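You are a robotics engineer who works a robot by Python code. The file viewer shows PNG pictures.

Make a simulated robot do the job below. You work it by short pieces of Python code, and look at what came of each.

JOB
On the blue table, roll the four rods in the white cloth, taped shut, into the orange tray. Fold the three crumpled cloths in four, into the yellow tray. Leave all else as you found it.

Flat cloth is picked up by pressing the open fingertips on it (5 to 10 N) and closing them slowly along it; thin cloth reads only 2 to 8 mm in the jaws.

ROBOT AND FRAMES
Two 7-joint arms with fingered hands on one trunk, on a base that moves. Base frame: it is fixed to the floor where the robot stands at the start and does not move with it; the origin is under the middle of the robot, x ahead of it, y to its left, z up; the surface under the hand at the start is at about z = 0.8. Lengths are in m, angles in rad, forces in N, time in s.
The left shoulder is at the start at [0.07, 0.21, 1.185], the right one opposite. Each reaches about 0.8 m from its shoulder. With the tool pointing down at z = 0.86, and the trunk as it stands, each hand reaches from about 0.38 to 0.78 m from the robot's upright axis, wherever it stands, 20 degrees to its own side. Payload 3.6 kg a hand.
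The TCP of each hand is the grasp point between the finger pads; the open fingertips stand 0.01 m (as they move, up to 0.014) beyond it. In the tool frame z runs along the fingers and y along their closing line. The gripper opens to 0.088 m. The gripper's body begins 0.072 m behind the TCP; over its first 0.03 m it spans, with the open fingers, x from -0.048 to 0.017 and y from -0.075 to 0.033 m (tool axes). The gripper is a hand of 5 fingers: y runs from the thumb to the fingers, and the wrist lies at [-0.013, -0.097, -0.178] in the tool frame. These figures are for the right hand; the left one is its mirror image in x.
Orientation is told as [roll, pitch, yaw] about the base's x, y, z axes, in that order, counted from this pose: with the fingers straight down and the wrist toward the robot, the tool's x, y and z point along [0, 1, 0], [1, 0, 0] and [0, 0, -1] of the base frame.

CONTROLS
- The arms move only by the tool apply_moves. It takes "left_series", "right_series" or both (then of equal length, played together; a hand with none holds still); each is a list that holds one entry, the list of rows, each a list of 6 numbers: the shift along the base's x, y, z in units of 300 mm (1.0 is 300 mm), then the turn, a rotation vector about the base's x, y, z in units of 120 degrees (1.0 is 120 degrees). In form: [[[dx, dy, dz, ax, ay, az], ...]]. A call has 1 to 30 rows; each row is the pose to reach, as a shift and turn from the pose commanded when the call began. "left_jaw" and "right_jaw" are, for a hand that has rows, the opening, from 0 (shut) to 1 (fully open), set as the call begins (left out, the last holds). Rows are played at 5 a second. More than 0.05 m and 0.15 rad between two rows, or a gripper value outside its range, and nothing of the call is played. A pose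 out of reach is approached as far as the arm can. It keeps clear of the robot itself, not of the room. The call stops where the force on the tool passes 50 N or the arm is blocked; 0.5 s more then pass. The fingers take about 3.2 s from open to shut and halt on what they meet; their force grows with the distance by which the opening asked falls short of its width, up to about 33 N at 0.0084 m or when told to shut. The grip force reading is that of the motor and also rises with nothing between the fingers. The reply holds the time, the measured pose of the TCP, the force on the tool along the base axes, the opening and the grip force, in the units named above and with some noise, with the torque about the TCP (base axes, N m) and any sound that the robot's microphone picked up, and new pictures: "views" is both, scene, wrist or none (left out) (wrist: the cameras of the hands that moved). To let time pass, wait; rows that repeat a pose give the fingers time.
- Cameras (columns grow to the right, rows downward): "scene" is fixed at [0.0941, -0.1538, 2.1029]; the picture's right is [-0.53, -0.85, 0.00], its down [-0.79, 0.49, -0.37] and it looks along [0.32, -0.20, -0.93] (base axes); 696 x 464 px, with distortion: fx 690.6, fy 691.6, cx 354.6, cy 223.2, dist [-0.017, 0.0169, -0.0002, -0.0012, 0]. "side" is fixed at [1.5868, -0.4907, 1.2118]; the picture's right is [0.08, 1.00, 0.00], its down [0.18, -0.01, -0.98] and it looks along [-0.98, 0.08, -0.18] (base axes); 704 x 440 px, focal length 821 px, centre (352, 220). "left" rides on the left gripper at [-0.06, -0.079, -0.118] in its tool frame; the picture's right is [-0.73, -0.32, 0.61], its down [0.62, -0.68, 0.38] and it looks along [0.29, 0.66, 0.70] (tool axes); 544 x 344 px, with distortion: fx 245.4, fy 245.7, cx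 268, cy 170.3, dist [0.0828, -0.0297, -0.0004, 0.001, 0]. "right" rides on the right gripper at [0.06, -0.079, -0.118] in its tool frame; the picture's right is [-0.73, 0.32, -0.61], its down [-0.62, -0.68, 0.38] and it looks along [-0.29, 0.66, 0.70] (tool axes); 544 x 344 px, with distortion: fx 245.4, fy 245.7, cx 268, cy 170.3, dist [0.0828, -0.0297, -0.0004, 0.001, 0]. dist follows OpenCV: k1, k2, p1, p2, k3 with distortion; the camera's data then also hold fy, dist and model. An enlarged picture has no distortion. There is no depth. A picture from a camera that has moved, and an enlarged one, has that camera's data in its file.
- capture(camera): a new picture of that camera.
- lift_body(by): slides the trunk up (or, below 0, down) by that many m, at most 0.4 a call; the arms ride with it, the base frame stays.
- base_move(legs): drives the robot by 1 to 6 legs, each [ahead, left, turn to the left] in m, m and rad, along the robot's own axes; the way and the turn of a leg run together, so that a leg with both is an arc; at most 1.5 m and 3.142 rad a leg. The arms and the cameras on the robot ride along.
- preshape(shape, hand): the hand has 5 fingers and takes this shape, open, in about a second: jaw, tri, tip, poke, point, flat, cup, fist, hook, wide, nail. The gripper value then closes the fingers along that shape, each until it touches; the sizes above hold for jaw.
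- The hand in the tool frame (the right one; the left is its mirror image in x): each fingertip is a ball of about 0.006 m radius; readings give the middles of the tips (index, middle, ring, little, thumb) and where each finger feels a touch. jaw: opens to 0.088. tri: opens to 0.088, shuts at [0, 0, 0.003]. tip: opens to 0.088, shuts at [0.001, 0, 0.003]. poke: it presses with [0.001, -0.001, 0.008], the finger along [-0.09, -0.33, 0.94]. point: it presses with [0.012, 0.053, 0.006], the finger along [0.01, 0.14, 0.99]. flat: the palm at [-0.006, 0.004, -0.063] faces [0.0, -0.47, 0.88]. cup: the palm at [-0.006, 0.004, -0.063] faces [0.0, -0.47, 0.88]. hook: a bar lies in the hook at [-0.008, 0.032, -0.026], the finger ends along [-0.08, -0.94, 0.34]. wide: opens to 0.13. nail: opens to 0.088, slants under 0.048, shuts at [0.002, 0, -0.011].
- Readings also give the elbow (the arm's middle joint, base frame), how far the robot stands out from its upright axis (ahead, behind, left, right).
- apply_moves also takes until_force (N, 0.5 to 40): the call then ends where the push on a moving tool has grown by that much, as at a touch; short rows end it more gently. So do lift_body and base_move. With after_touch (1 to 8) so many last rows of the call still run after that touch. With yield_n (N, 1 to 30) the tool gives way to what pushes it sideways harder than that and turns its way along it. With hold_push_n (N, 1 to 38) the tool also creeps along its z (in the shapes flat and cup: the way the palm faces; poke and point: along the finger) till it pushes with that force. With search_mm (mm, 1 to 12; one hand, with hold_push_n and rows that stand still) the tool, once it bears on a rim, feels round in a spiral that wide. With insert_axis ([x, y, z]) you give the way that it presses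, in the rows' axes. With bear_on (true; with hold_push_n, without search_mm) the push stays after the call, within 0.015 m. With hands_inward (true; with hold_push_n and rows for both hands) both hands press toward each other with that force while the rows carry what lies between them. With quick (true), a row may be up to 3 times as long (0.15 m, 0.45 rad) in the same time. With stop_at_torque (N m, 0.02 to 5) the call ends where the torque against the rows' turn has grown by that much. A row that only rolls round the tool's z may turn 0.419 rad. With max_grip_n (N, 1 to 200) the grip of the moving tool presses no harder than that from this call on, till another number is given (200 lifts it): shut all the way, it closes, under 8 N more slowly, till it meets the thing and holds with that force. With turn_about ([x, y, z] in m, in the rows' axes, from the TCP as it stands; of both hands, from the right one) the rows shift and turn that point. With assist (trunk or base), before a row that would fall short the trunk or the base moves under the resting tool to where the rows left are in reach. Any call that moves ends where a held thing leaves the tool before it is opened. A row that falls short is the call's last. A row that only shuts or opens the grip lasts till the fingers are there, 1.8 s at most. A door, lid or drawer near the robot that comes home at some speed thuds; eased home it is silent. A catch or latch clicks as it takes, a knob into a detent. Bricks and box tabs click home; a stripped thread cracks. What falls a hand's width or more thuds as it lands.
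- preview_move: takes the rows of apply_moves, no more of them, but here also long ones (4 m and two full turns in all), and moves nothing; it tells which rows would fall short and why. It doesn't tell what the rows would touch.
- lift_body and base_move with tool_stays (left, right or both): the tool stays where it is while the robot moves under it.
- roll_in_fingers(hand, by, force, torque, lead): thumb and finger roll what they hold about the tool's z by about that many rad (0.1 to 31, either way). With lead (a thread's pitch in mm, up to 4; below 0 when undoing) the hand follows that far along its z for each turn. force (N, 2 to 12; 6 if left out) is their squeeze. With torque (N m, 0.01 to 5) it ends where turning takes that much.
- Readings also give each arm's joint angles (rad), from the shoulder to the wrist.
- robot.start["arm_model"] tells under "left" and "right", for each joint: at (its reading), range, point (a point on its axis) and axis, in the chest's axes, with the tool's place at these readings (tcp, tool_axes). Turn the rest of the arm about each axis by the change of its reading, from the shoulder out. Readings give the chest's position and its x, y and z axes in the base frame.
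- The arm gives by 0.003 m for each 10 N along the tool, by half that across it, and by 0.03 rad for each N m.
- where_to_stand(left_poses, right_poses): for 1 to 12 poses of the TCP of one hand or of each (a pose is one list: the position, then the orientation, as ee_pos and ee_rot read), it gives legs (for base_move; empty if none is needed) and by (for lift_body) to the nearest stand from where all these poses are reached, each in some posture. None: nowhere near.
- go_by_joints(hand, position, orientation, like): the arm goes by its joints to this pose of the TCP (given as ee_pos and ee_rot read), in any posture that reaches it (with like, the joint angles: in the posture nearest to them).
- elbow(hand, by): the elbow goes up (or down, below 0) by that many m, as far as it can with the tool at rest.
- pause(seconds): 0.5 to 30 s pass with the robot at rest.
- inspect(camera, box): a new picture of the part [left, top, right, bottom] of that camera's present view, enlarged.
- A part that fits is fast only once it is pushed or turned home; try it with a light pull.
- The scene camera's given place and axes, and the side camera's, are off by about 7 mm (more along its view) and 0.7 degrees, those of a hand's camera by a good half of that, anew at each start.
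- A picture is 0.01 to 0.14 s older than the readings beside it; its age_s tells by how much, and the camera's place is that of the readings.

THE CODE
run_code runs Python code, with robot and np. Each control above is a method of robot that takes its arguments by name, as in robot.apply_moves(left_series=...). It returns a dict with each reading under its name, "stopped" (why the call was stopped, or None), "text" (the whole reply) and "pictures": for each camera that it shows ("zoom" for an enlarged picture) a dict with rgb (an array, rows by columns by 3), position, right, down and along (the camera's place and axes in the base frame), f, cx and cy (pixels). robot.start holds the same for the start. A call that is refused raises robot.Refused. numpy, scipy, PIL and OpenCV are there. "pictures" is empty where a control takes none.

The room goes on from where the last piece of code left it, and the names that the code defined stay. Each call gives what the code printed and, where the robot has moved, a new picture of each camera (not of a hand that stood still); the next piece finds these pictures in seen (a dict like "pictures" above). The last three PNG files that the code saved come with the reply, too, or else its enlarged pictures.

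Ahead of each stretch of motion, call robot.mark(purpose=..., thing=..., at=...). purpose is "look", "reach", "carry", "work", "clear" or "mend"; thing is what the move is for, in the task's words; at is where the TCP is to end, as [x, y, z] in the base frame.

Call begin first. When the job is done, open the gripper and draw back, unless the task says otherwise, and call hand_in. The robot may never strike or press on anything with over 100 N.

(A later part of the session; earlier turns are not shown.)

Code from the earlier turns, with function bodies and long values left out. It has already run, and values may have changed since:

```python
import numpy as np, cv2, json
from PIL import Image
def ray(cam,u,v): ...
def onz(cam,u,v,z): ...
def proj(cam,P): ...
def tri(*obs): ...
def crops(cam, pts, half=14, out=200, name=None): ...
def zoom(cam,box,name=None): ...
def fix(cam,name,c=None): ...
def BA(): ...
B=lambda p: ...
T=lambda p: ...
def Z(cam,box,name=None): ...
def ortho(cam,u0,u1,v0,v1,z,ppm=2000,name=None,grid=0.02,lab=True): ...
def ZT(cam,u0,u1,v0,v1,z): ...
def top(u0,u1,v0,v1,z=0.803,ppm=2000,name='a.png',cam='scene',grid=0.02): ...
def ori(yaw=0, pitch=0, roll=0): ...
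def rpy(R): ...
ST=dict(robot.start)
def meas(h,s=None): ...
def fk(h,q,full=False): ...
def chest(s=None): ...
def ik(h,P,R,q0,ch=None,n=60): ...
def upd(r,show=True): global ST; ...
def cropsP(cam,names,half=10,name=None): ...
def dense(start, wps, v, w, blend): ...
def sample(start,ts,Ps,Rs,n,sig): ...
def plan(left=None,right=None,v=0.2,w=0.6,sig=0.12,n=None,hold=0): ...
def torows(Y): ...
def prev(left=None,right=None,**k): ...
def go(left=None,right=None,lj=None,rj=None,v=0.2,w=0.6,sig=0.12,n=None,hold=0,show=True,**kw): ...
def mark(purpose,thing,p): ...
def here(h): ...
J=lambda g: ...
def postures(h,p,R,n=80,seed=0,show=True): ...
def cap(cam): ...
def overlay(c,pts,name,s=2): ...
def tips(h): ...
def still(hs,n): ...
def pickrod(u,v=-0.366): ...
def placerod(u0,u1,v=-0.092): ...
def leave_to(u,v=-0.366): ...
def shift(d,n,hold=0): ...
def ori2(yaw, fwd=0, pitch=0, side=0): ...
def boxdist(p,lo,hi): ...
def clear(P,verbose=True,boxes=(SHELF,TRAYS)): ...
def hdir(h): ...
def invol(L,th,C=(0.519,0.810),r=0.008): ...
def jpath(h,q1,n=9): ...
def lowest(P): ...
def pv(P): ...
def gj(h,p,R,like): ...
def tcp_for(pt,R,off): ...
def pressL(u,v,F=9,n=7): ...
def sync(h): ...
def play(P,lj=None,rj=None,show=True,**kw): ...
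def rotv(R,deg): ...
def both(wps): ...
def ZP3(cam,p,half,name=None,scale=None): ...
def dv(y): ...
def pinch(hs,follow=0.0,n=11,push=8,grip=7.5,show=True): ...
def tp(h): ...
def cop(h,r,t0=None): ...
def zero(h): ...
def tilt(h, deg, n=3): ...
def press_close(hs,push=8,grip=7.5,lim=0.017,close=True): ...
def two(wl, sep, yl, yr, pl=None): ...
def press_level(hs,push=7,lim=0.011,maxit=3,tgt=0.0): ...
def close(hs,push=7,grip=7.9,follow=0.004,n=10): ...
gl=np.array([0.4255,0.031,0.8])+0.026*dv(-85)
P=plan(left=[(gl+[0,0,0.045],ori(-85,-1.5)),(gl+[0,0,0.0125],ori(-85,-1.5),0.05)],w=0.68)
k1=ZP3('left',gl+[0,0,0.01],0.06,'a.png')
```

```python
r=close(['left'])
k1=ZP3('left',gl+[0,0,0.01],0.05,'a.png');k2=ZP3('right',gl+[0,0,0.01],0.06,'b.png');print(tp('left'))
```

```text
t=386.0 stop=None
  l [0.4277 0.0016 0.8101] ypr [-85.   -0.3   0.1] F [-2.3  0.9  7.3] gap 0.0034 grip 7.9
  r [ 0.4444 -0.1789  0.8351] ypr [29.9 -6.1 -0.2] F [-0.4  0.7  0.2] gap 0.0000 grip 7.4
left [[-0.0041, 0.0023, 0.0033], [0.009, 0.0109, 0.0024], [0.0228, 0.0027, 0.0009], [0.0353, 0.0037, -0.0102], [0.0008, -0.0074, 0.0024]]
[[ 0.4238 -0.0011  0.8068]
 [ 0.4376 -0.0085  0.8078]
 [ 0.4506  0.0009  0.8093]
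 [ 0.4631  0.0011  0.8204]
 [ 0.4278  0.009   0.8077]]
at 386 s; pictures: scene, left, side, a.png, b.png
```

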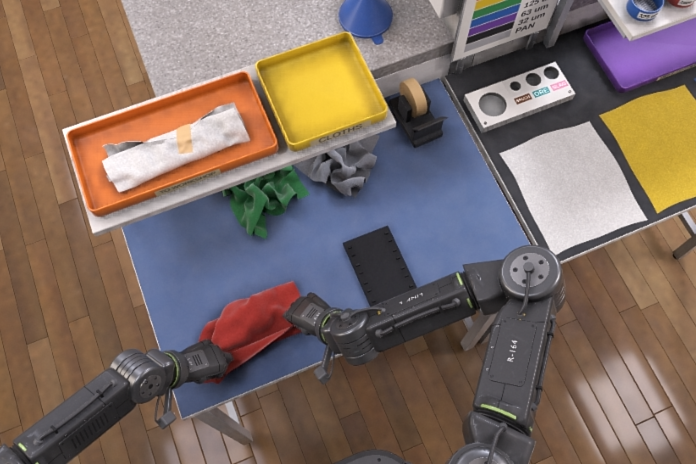

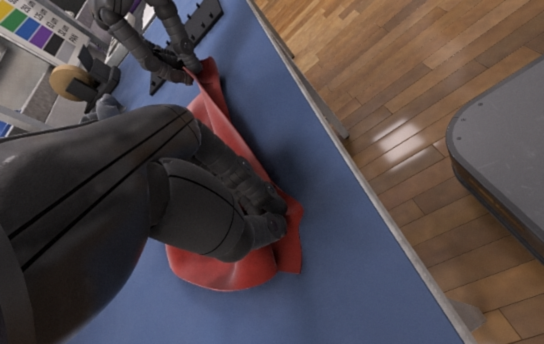

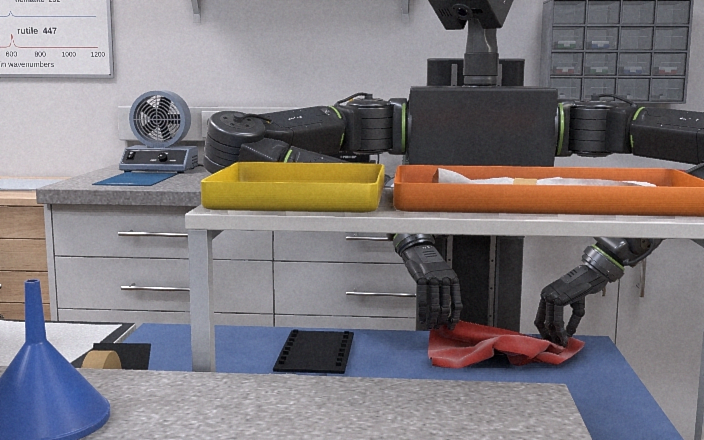

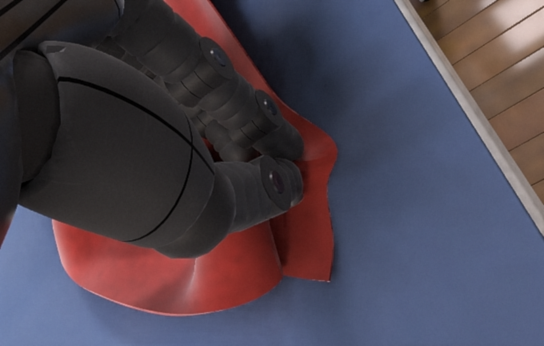

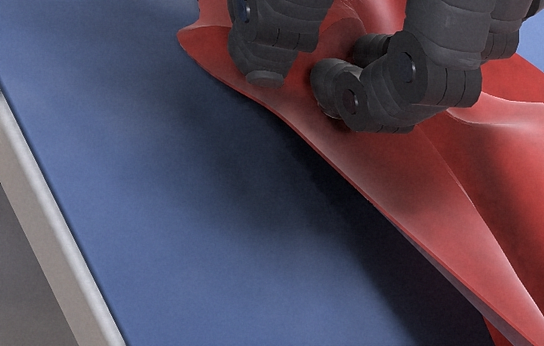

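```python
r=go(left=[(here('left')+[0,0.002,0.022],ori(-85,-1.5),0.05)])
k1=ZP3('left',gl+[0,0,0.01],0.05,'a.png');k2=ZP3('right',gl+[0,0,0.01],0.06,'b.png');print(ST['left_fingertips'])
```

```text
t=387.4 stop=None
  l [0.4287 0.0029 0.8297] ypr [-85.   -1.4   0.3] F [-0.7 -1.  -0.9] gap 0.0026 grip 8.0
  r [ 0.4449 -0.1792  0.835 ] ypr [29.8 -6.1 -0.2] F [-0.5  0.4  0.2] gap 0.0000 grip 7.3
[[-0.0043, 0.0025, 0.0042], [0.0088, 0.0096, 0.0023], [0.0228, 0.0014, 0.0016], [0.0363, 0.0018, -0.0098], [0.0008, -0.0074, 0.0024]]
at 387 s; pictures: scene, left, side, a.png, b.png
```

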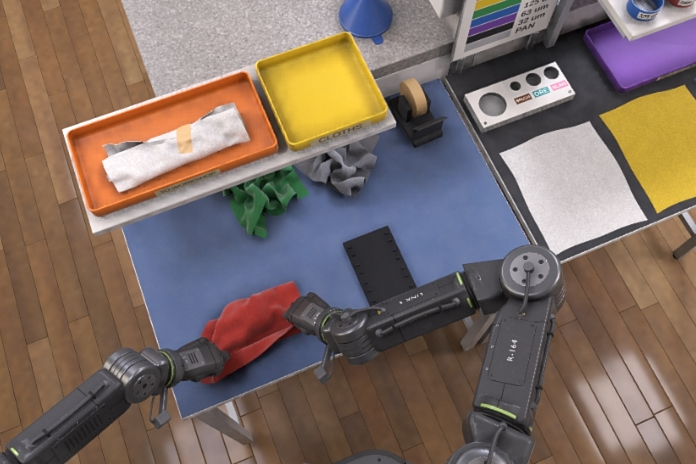

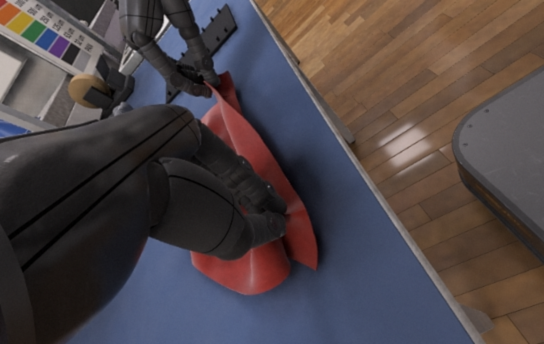

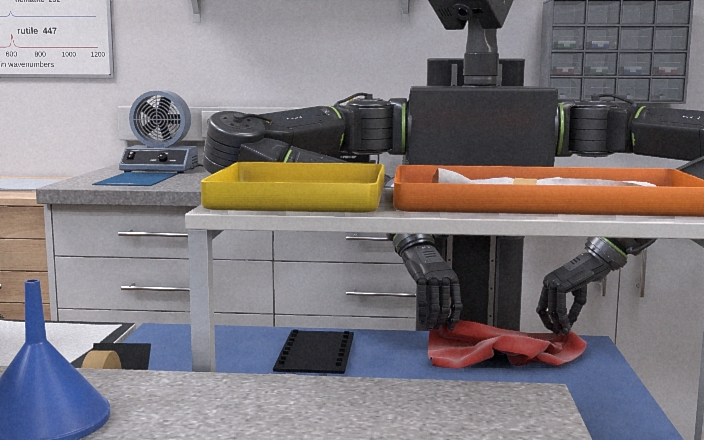

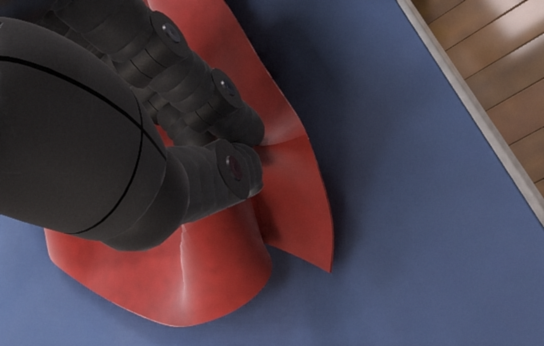

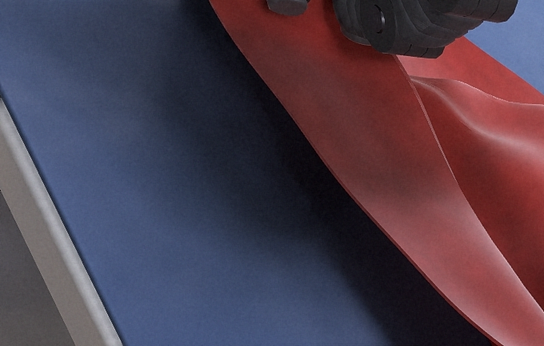

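```python
Lw=[([0.44,0.0,0.92],ori(-75,-3)),([0.45,-0.012,1.07],ori(-65,-5))]
Rw=[([0.447,-0.19,0.92],ori(35,-6)),([0.45,-0.21,1.07],ori(40,-8))]
P=plan(left=Lw,right=Rw,v=0.15);pv(P)
mark('work','red cloth',Lw[-1][0])
r=play(P,lj=0,rj=0,max_grip_n=12)
k1=ZP3('side',[0.47,-0.11,0.96],0.18,'a.png');k2=ZP3('scene',[0.47,-0.11,0.92],0.16,'b.png')
```

```text
['every row is in reach'] 10
left shelf clearance (np.float64(0.154), 8, 5) ik err 0.0001 q [ 2.06  0.94 -1.71  2.05  1.97 -0.94 -0.03] elbow [0.2611 0.3412 1.1987]
right shelf clearance (np.float64(0.144), 7, 5) ik err 0.0001 q [ 2.13  1.03 -1.73  2.24  1.56 -0.97  0.62] elbow [ 0.2363 -0.5577  1.1995]
hands apart 0.087 0
left table clearance (np.float64(0.034), 0, 5)
right table clearance (np.float64(0.042), 0, 5)
t=388.8 stop=stopped in row 5 (left hand): the held thing left the tool; the commanded pose is now the measured one
  l [ 0.4412 -0.0014  0.9436] ypr [-73.6  -3.1   0. ] F [-0.2 -0.7 -0.2] gap 0.0000 grip 3.2
  r [ 0.4474 -0.1925  0.9465] ypr [35.5 -6.4  0.2] F [-0.5  0.1 -0.4] gap 0.0000 grip 11.5
   ['stopped in row 5 (left hand): the held thing left the tool; the commanded pose is now the measured one']
at 389 s; pictures: scene, right, left, side, a.png, b.png
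```

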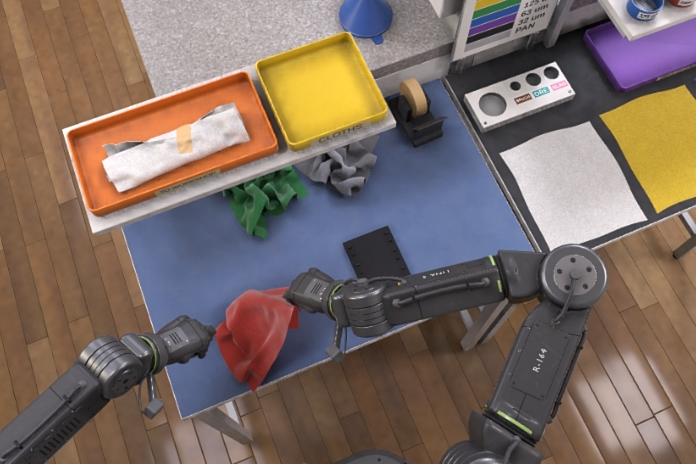

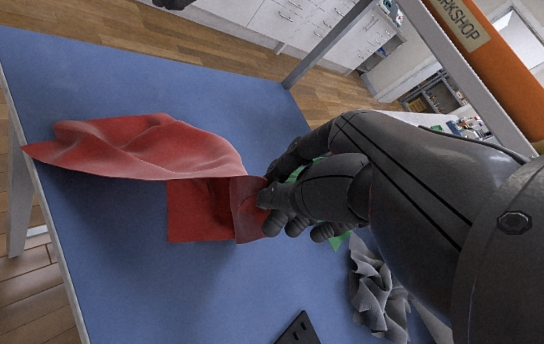

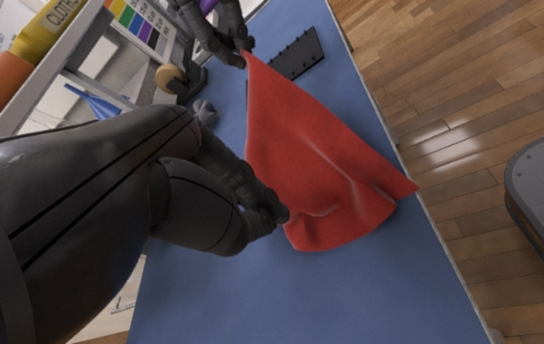

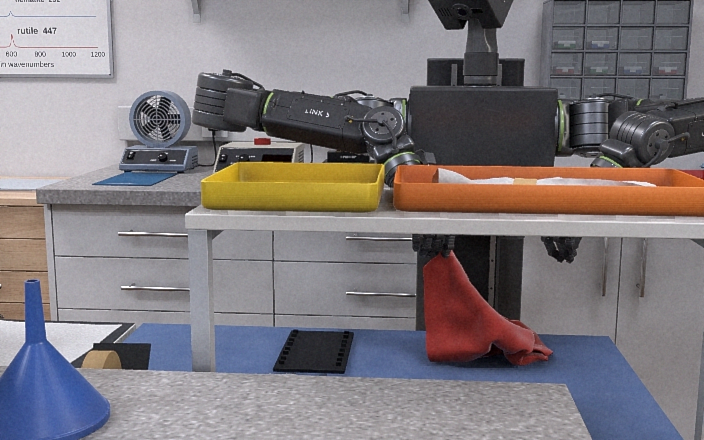

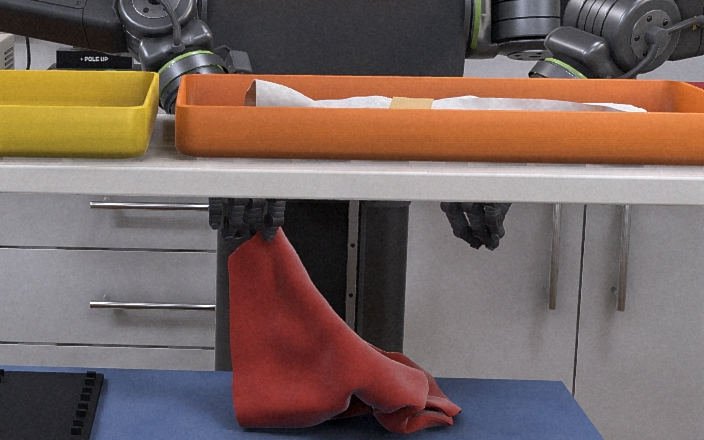

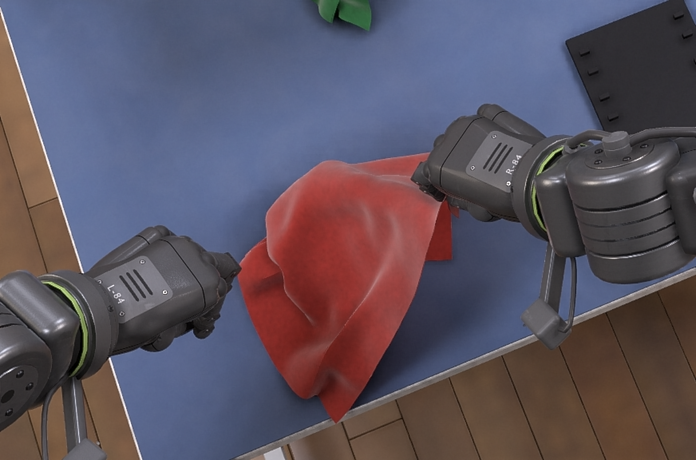

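```python
k1=ZP3('left',[0.41,-0.05,0.81],0.06,'a.png');k2=ZP3('right',[0.41,-0.05,0.81],0.06,'b.png');k3=ZP3('scene',[0.41,-0.05,0.81],0.06,'c.png')
```

```text
at 389 s; pictures: a.png, b.png, c.png
```

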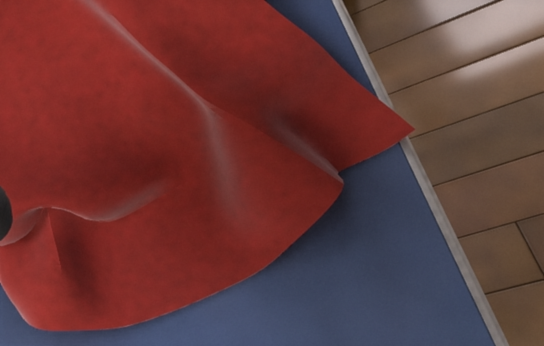

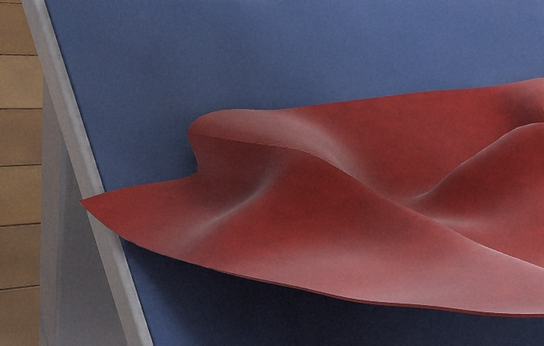

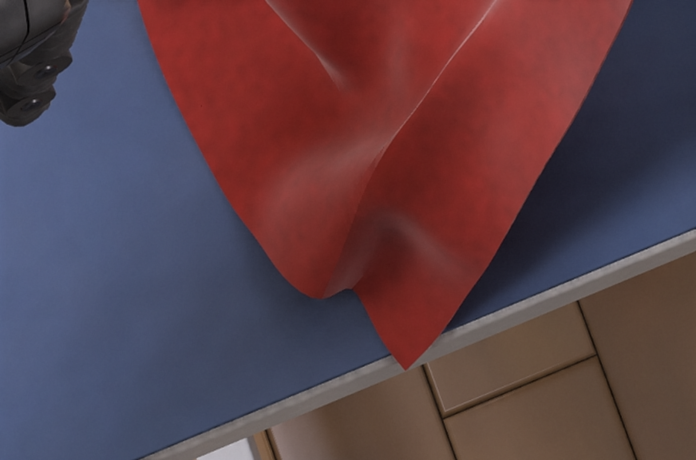

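```python
for nm,ob in dict(tip=[(k1,413,130),(k2,81,202),(k3,405,369)],foot=[(k2,198,172),(k3,354,289)],crest=[(k1,343,181),(k2,190,130),(k3,322,298)],apex=[(k1,210,108),(k2,310,153),(k3,381,155)],ap2=[(k1,275,118),(k2,270,182),(k3,388,218)]).items():
    p,e=tri(*ob);print(nm,T(p).round(4),e)
for x,y in [(250,270),(200,297),(130,325),(40,330)]: print(T(onz(k1,x,y,0.803)).round(4))
```

```text
tip [ 0.3728 -0.0509  0.8058] [0.0014, 0.0006, 0.0012]
foot [ 0.3971 -0.0452  0.8063] [0.0002, 0.0002]
crest [ 0.395  -0.0385  0.8165] [0.0019, 0.0009, 0.0012]
apex [ 0.4153 -0.0634  0.8412] [0.0011, 0.004, 0.0031]
ap2 [ 0.405  -0.0606  0.8256] [0.0021, 0.0008, 0.0014]
[ 0.4299 -0.0265  0.803 ]
[ 0.4478 -0.0229  0.803 ]
[ 0.4736 -0.0206  0.803 ]
[ 0.5086 -0.0279  0.803 ]
at 389 s; pictures: none, as the robot has not moved
```

```python
Rw=[([0.50,-0.255,0.90],ori(35,-6)),([0.535,-0.285,0.865],ori(35,-6))]
Lw=[([0.43,-0.04,0.89],ori(-45,-2))]
P=plan(left=Lw,right=Rw,v=0.1);pv(P)
mark('mend','red cloth',Rw[-1][0])
r=play(P,lj=J(0.045),rj=0)
k1=ZP3('left',[0.42,-0.1,0.81],0.07,'a.png');k2=ZP3('right',[0.42,-0.1,0.81],0.07,'b.png');k3=top(0.36,0.70,-0.36,0.07,0.803,2000,'c.png')
```

```text
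['every row is in reach'] 10
left shelf clearance (np.float64(0.173), 0, 3) ik err 0.0002 q [ 1.76  0.82 -1.94  2.3   0.96 -0.83  0.94] elbow [0.3042 0.3181 1.1387]
right shelf clearance (np.float64(0.134), 7, 3) ik err 0.0002 q [ 1.74  1.04 -2.02  1.97  1.14 -0.56  0.56] elbow [ 0.2556 -0.5615  1.124 ]
hands apart 0.094 0
left table clearance (np.float64(0.086), 9, 5)
right table clearance (np.float64(0.064), 9, 5)
t=392.0 stop=None
  l [ 0.4298 -0.0407  0.8904] ypr [-44.8  -2.1   0.1] F [-0.3 -1.2  0.3] gap 0.0452 grip 0.0
  r [ 0.5348 -0.2854  0.865 ] ypr [35.1 -6.   0.1] F [-0.9  1.   0.5] gap 0.0000 grip 12.6
at 392 s; pictures: scene, right, left, side, a.png, b.png, c.png
```

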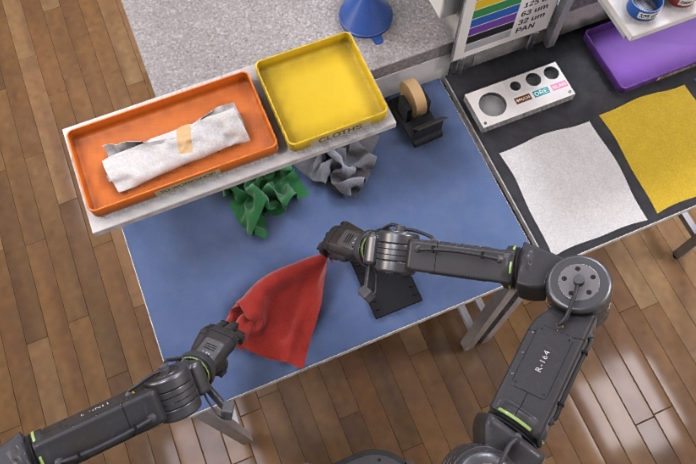

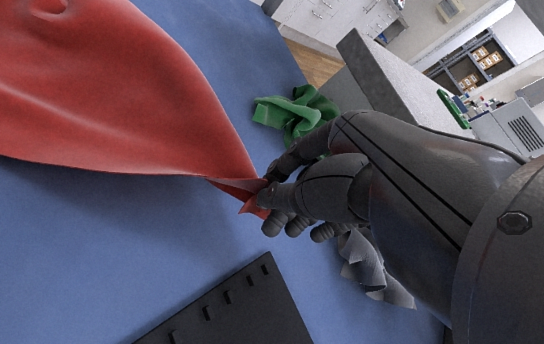

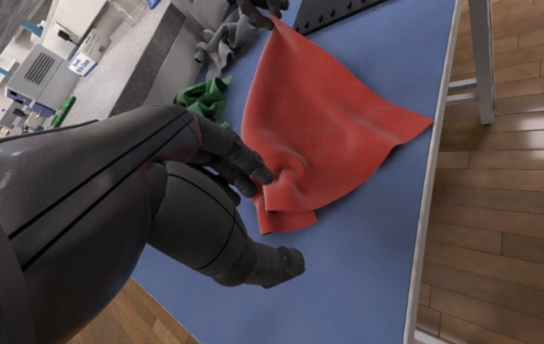

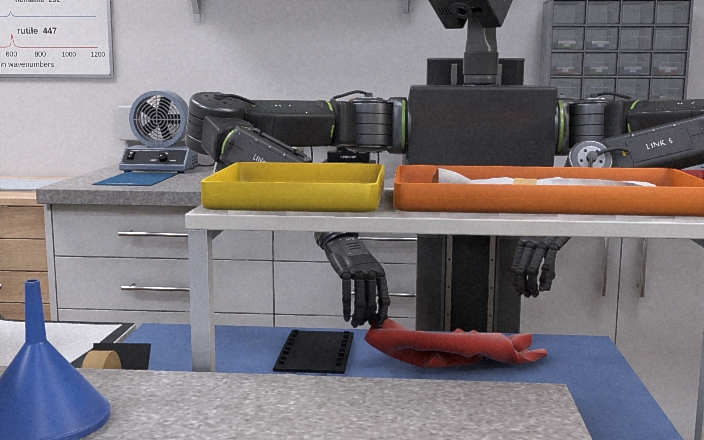

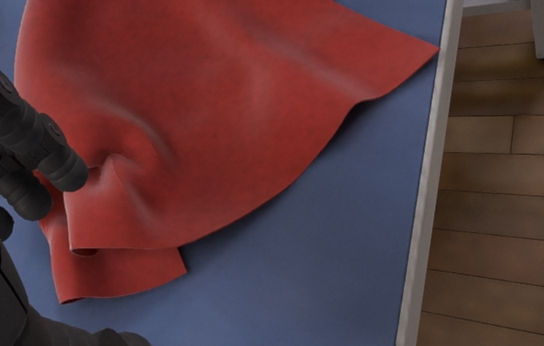

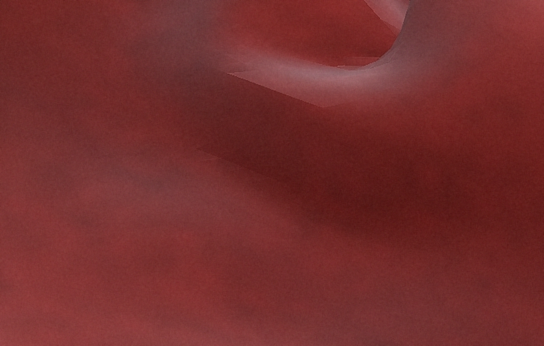

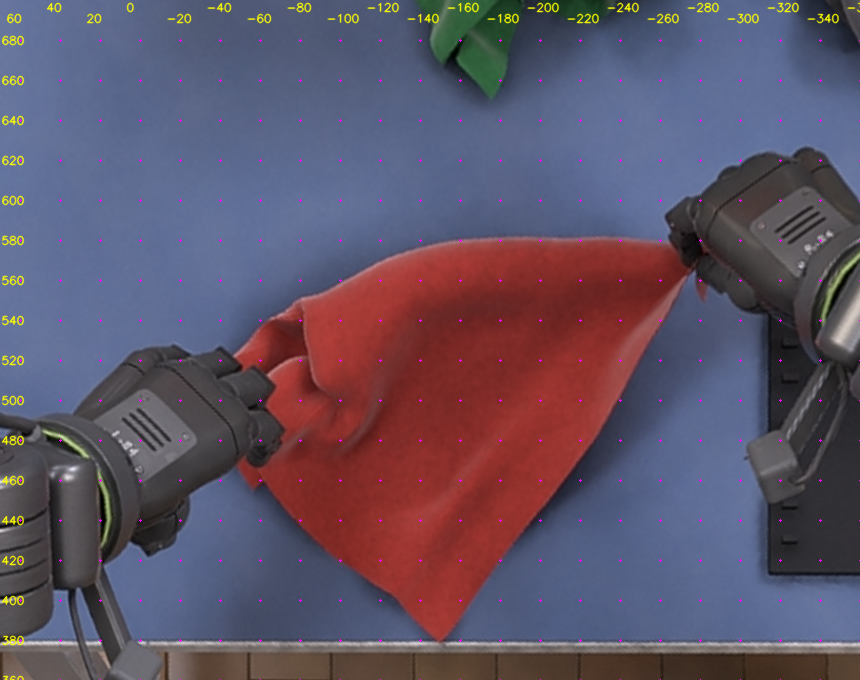

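```python
p,e=tri((k1,438,47),(k3,*proj(k3,[B([0.379,-0.15,0.803])])[0]));print(T(p),e, T(onz(k1,438,47,0.803)))
gl=np.array([0.3885,-0.1495,0.8])+0.028*dv(-17)
P=plan(left=[(gl+[0,0.01,0.05],ori(-19,-1.2)),(gl+[0,0,0.0125],ori(-17,-1.2),0.06)],right=[(here('right'),ori(35,-6))],v=0.15,w=0.6);pv(P)
mark('mend','red cloth',gl+[0,0,0.011])
r=play({'left':P['left']})
def press_level(hs,push=9,lim=0.012,maxit=2,tgt=-0.005):
    z={h:zero(h) for h in hs}
    r=play(still(hs,3),hold_push_n=push,show=False)
    for it in range(maxit+1):
        c={h:cop(h,r,z[h]) for h in hs};print('cop',{h:(c[h][0],c[h][1][2]) for h in hs},[r.get(h+'_touch') for h in hs])
        e={h:c[h][0][1]-tgt for h in hs}
        if all(abs(e[h])<lim for h in hs) or it==maxit: break
        r=play({h:tilt(h,(np.clip(e[h]/0.035,-0.8,0.8) if abs(e[h])>=lim else 0),2) for h in hs},hold_push_n=push,show=False)
    global Z0;Z0=z
    return r
r=press_level(['left'])
k1=ZP3('left',gl+[0,0,0.01],0.06,'a.png');print(tp('left'),ST['left_fingertips'],ST['left_ee_rot'])
```

```text
[ 0.3763 -0.15    0.8104] [0.0012, 0.0012] [ 0.3769 -0.1548  0.803 ]
['every row is in reach'] 9
left shelf clearance (np.float64(0.204), 0, 3) ik err 0.0002 q [ 1.46  0.25 -1.88  2.08  0.62 -1.39  1.72] elbow [0.3794 0.1607 1.0644]
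right shelf clearance (np.float64(0.134), 0, 3) ik err 0.0001 q [ 1.7   1.05 -1.99  1.96  1.13 -0.57  0.55] elbow [ 0.2552 -0.5626  1.1208]
hands apart 0.111 7
left table clearance (np.float64(0.008), 8, 5)
right table clearance (np.float64(0.064), 0, 5)
t=395.1 stop=None
  l [ 0.4145 -0.1579  0.8128] ypr [-17.1  -1.1   0. ] F [-0.  -1.7  0.2] gap 0.0452 grip 0.1
  r [ 0.5347 -0.286   0.8649] ypr [35.  -6.   0.1] F [-0.5  0.4  0.2] gap 0.0000 grip 12.2
cop {'left': (array([-0.0051, -0.0235]), np.float64(-11.0))} [None]
cop {'left': (array([-0.0128,  0.0046]), np.float64(-6.3))} [None]
[[ 0.4407 -0.1709  0.8082]
 [ 0.4442 -0.1577  0.8075]
 [ 0.4486 -0.1442  0.8097]
 [ 0.4541 -0.1331  0.8202]
 [ 0.3861 -0.1497  0.8081]] [[-0.0047, 0.0282, 0.0022], [0.0089, 0.0276, 0.0028], [0.0231, 0.0279, 0.0005], [0.0353, 0.0299, -0.01], [-0.0005, -0.0302, 0.002]] [-0.004, -0.005, -0.461]
at 397 s; pictures: scene, left, side, a.png
```

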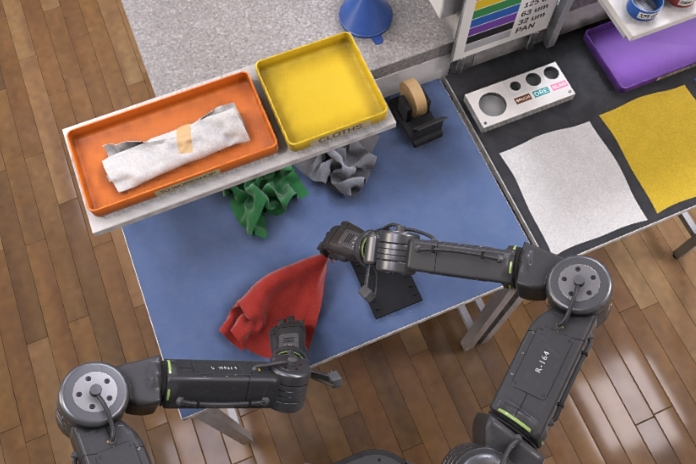

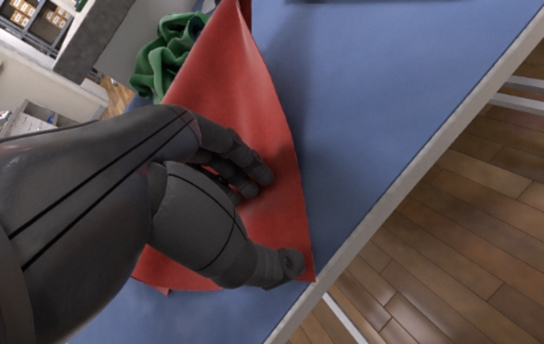

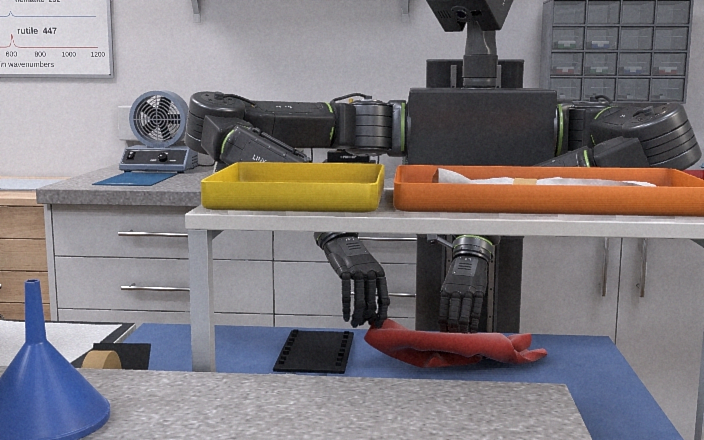

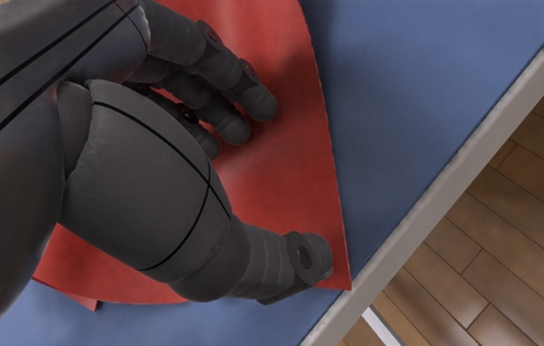

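```python
Y=shift(hdir('left')*0.007,4)+tilt('left',0.4,4)
r=play({'left':Y},lj=J(0.024),hold_push_n=9,max_grip_n=18)
print(cop('left',r,Z0['left']),ST['left_fingertips'])
k1=ZP3('left',here('left'),0.05,'a.png')
```

```text
t=398.3 stop=None
  l [ 0.4225 -0.1604  0.8084] ypr [-17.1  -1.1   0.3] F [ 0.4 -1.   7.4] gap 0.0167 grip 3.0
  r [ 0.5348 -0.286   0.865 ] ypr [35.  -6.   0.1] F [-0.2  0.6  0. ] gap 0.0000 grip 11.9
(array([-0.0118,  0.0345]), array([ 0.9,  0.3, -7.2]), array([-0.25 , -0.077,  0.017])) [[-0.005, 0.0101, 0.0021], [0.0087, 0.012, 0.0025], [0.0232, 0.0101, -0.0004], [0.0362, 0.012, -0.0102], [-0.001, -0.0055, -0.0004]]
at 399 s; pictures: scene, left, side, a.png
```

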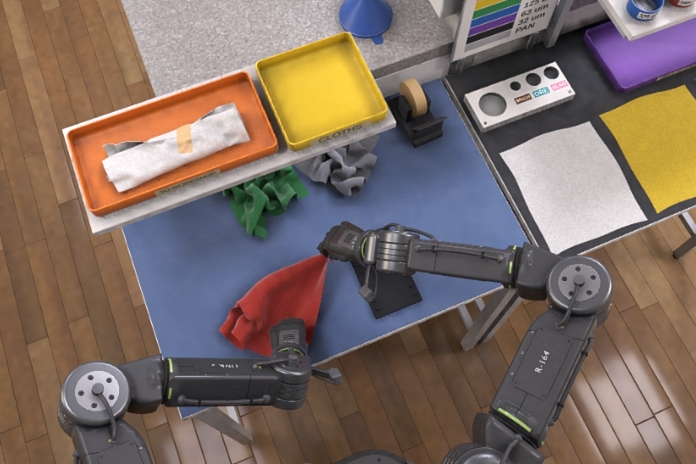

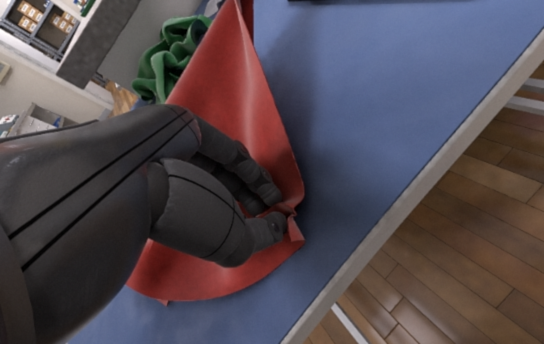

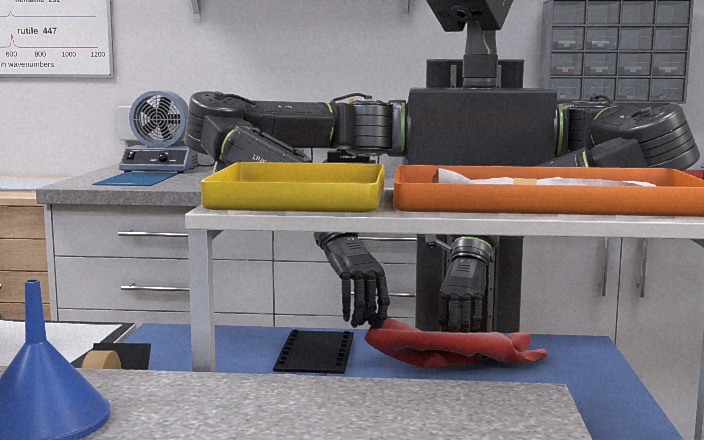

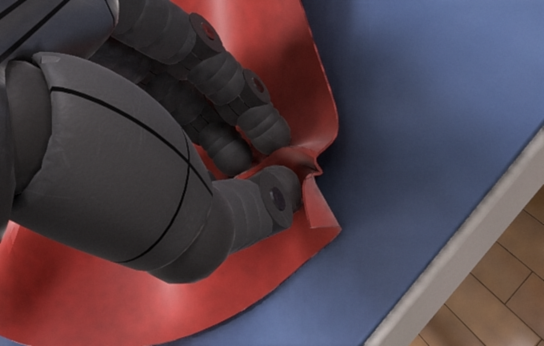

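```python
r=play({'left':tilt('left',1.5,4)},lj=0,hold_push_n=7,max_grip_n=15)
print(ST['left_fingertips'])
mark('work','red cloth',[0.44,-0.13,0.86])
r=go(left=[(here('left')+[0,0,0.015],ori(-17,-3),0.04),([0.435,-0.145,0.86],ori(-22,-5),0.08)])
print(ST['left_fingertips'])
k1=ZP3('left',here('left'),0.05,'a.png');k2=ZP3('scene',here('left'),0.07,'b.png')
```

```text
t=399.9 stop=None
  l [ 0.4232 -0.1597  0.8091] ypr [-17.   -2.8   0.1] F [1.7 0.2 8.2] gap 0.0071 grip 15.1
  r [ 0.5345 -0.2857  0.865 ] ypr [35.1 -6.   0.1] F [-0.7  0.7 -0.5] gap 0.0000 grip 12.1
[[-0.0057, 0.0076, 0.0024], [0.0093, 0.0078, 0.0027], [0.0228, 0.0049, 0.0002], [0.0358, 0.007, -0.0102], [-0.0005, -0.0025, 0.0004]]
t=401.9 stop=None
  l [ 0.4337 -0.1452  0.8597] ypr [-21.8  -5.    0.1] F [-0.  -1.1 -0.9] gap 0.0048 grip 15.5
  r [ 0.5348 -0.286   0.865 ] ypr [35.  -6.   0.1] F [-0.3  0.1  0. ] gap 0.0000 grip 11.6
[[-0.004, 0.0084, 0.0029], [0.0099, 0.0066, 0.0021], [0.0226, 0.0031, -0.0006], [0.0358, 0.0044, -0.0112], [-0.0001, -0.0011, 0.0006]]
at 402 s; pictures: scene, left, side, a.png, b.png
```

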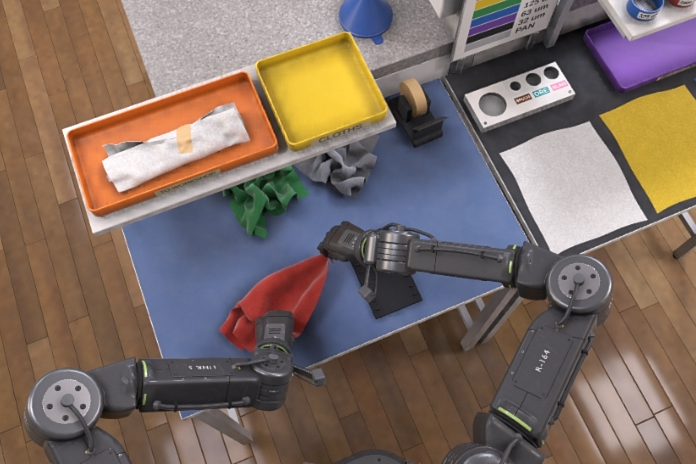

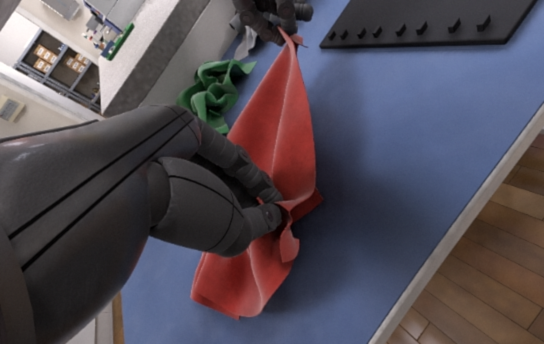

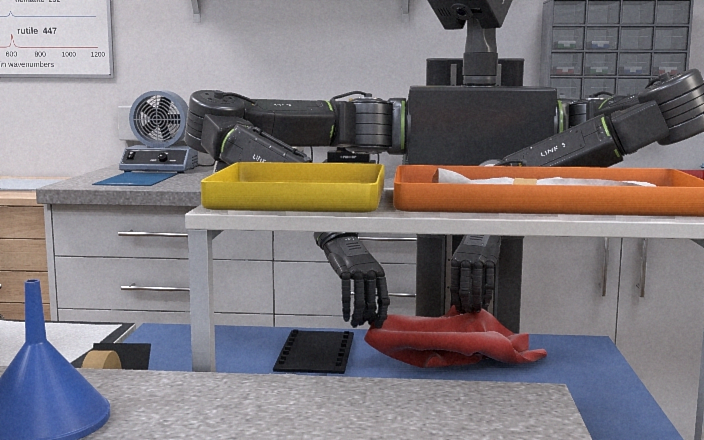

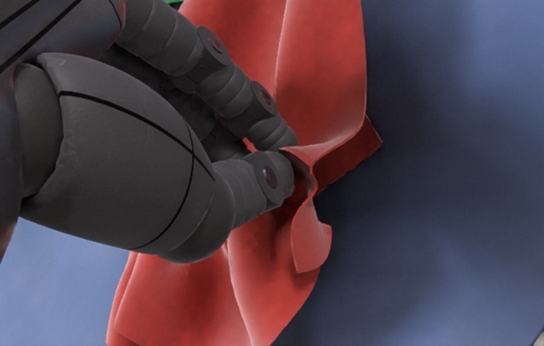

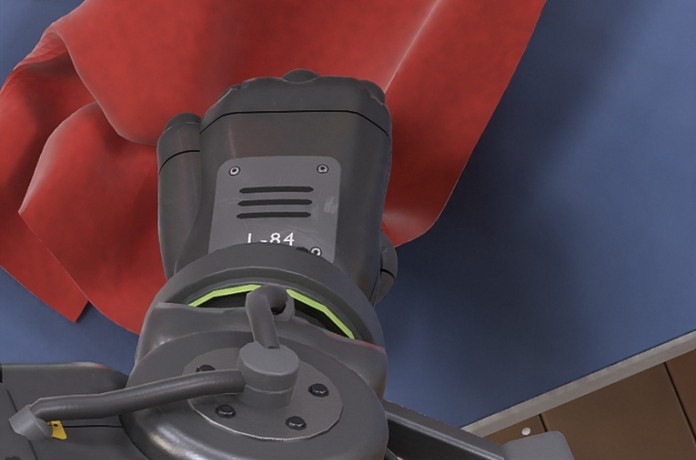

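```python
Lw=[([0.45,-0.08,0.96],ori(-45,-6)),([0.455,-0.025,1.07],ori(-56,-6))]
Rw=[([0.50,-0.26,0.96],ori(40,-6)),([0.455,-0.215,1.07],ori(48,-6))]
P=plan(left=Lw,right=Rw,v=0.14);pv(P)
mark('work','red cloth',Lw[-1][0])
r=play(P)
k1=ZP3('side',[0.47,-0.11,0.96],0.18,'a.png');k2=ZP3('scene',[0.47,-0.11,0.92],0.16,'b.png')
```

```text
['every row is in reach'] 11
left shelf clearance (np.float64(0.143), 8, 5) ik err 0.0002 q [ 2.35  0.85 -2.04  2.1   1.95 -0.73  0.18] elbow [0.245  0.3243 1.2525]
right shelf clearance (np.float64(0.108), 5, 5) ik err 0.0002 q [ 2.15  1.02 -1.78  2.16  1.74 -0.93  0.35] elbow [ 0.2367 -0.5575  1.2034]
hands apart 0.09 8
left table clearance (np.float64(0.064), 0, 5)
right table clearance (np.float64(0.07), 0, 5)
t=404.7 stop=None
  l [ 0.4546 -0.0247  1.0703] ypr [-56.   -5.8  -0.2] F [-0.4 -1.9  0.3] gap 0.0049 grip 14.6
  r [ 0.4548 -0.2153  1.0702] ypr [48.  -6.2 -0.2] F [-0.2  1.2 -0.3] gap 0.0000 grip 11.6
at 405 s; pictures: scene, right, left, side, a.png, b.png
```

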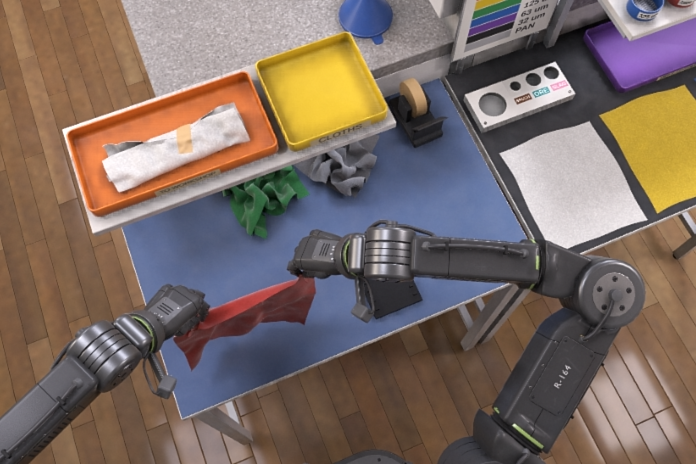

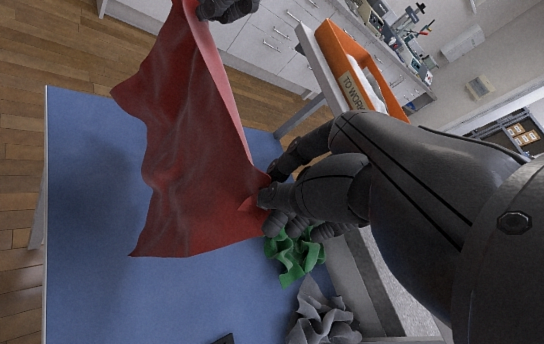

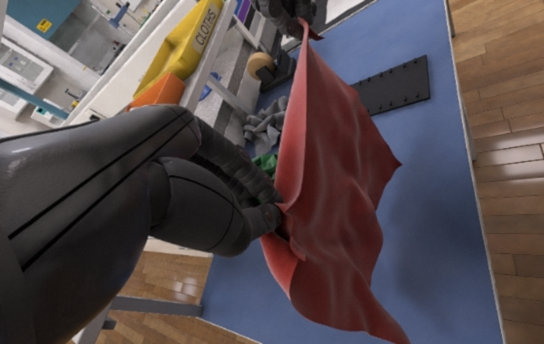

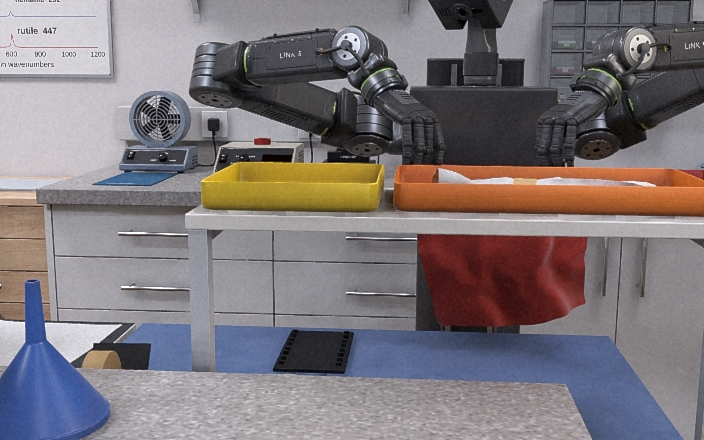

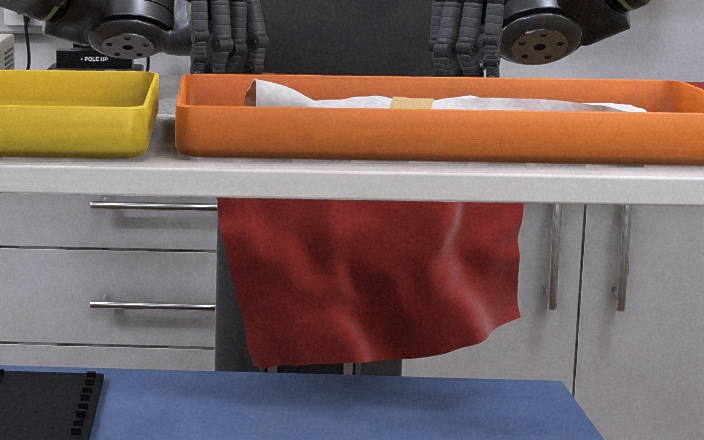

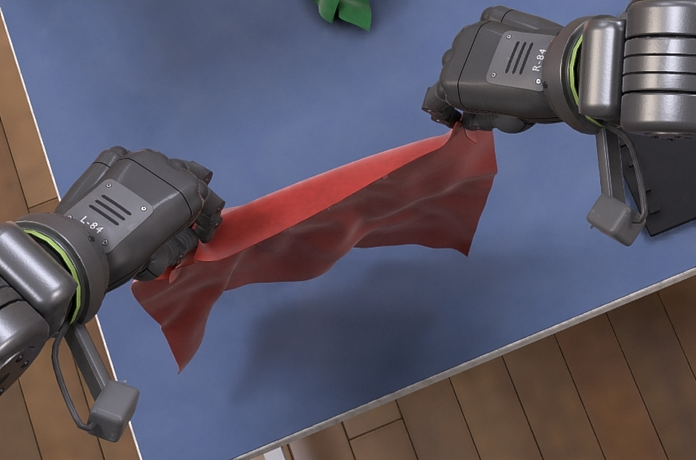

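```python
cl_=cap('left');cr_=cap('right')
for nm,ob in dict(BR=[(cr_,129,256),(cl_,402,164),(k2,468,256),(k1,257,367)],BL=[(cr_,110,92),(k2,180,374),(k1,520,317)],TRtip=[(cr_,238,210),(cl_,323,38)]).items():
    p,e=tri(*ob);print(nm,T(p).round(4),e)
Image.fromarray(cl_['rgb']).resize((1088,688),Image.BICUBIC).save('b.png');Image.fromarray(cr_['rgb']).resize((1088,688),Image.BICUBIC).save('c.png');k3=ZP3('scene',[0.45,-0.01,1.05],0.05,'a.png')
```

```text
BR [ 0.4468 -0.1833  0.8306] [0.003, 0.0049, 0.0025, 0.0028]
BL [0.4345 0.0339 0.8736] [0.0012, 0.0017, 0.0008]
TRtip [ 0.4515 -0.2048  1.0519] [0.0001, 0.0001]
at 406 s; pictures: b.png, c.png, a.png
```

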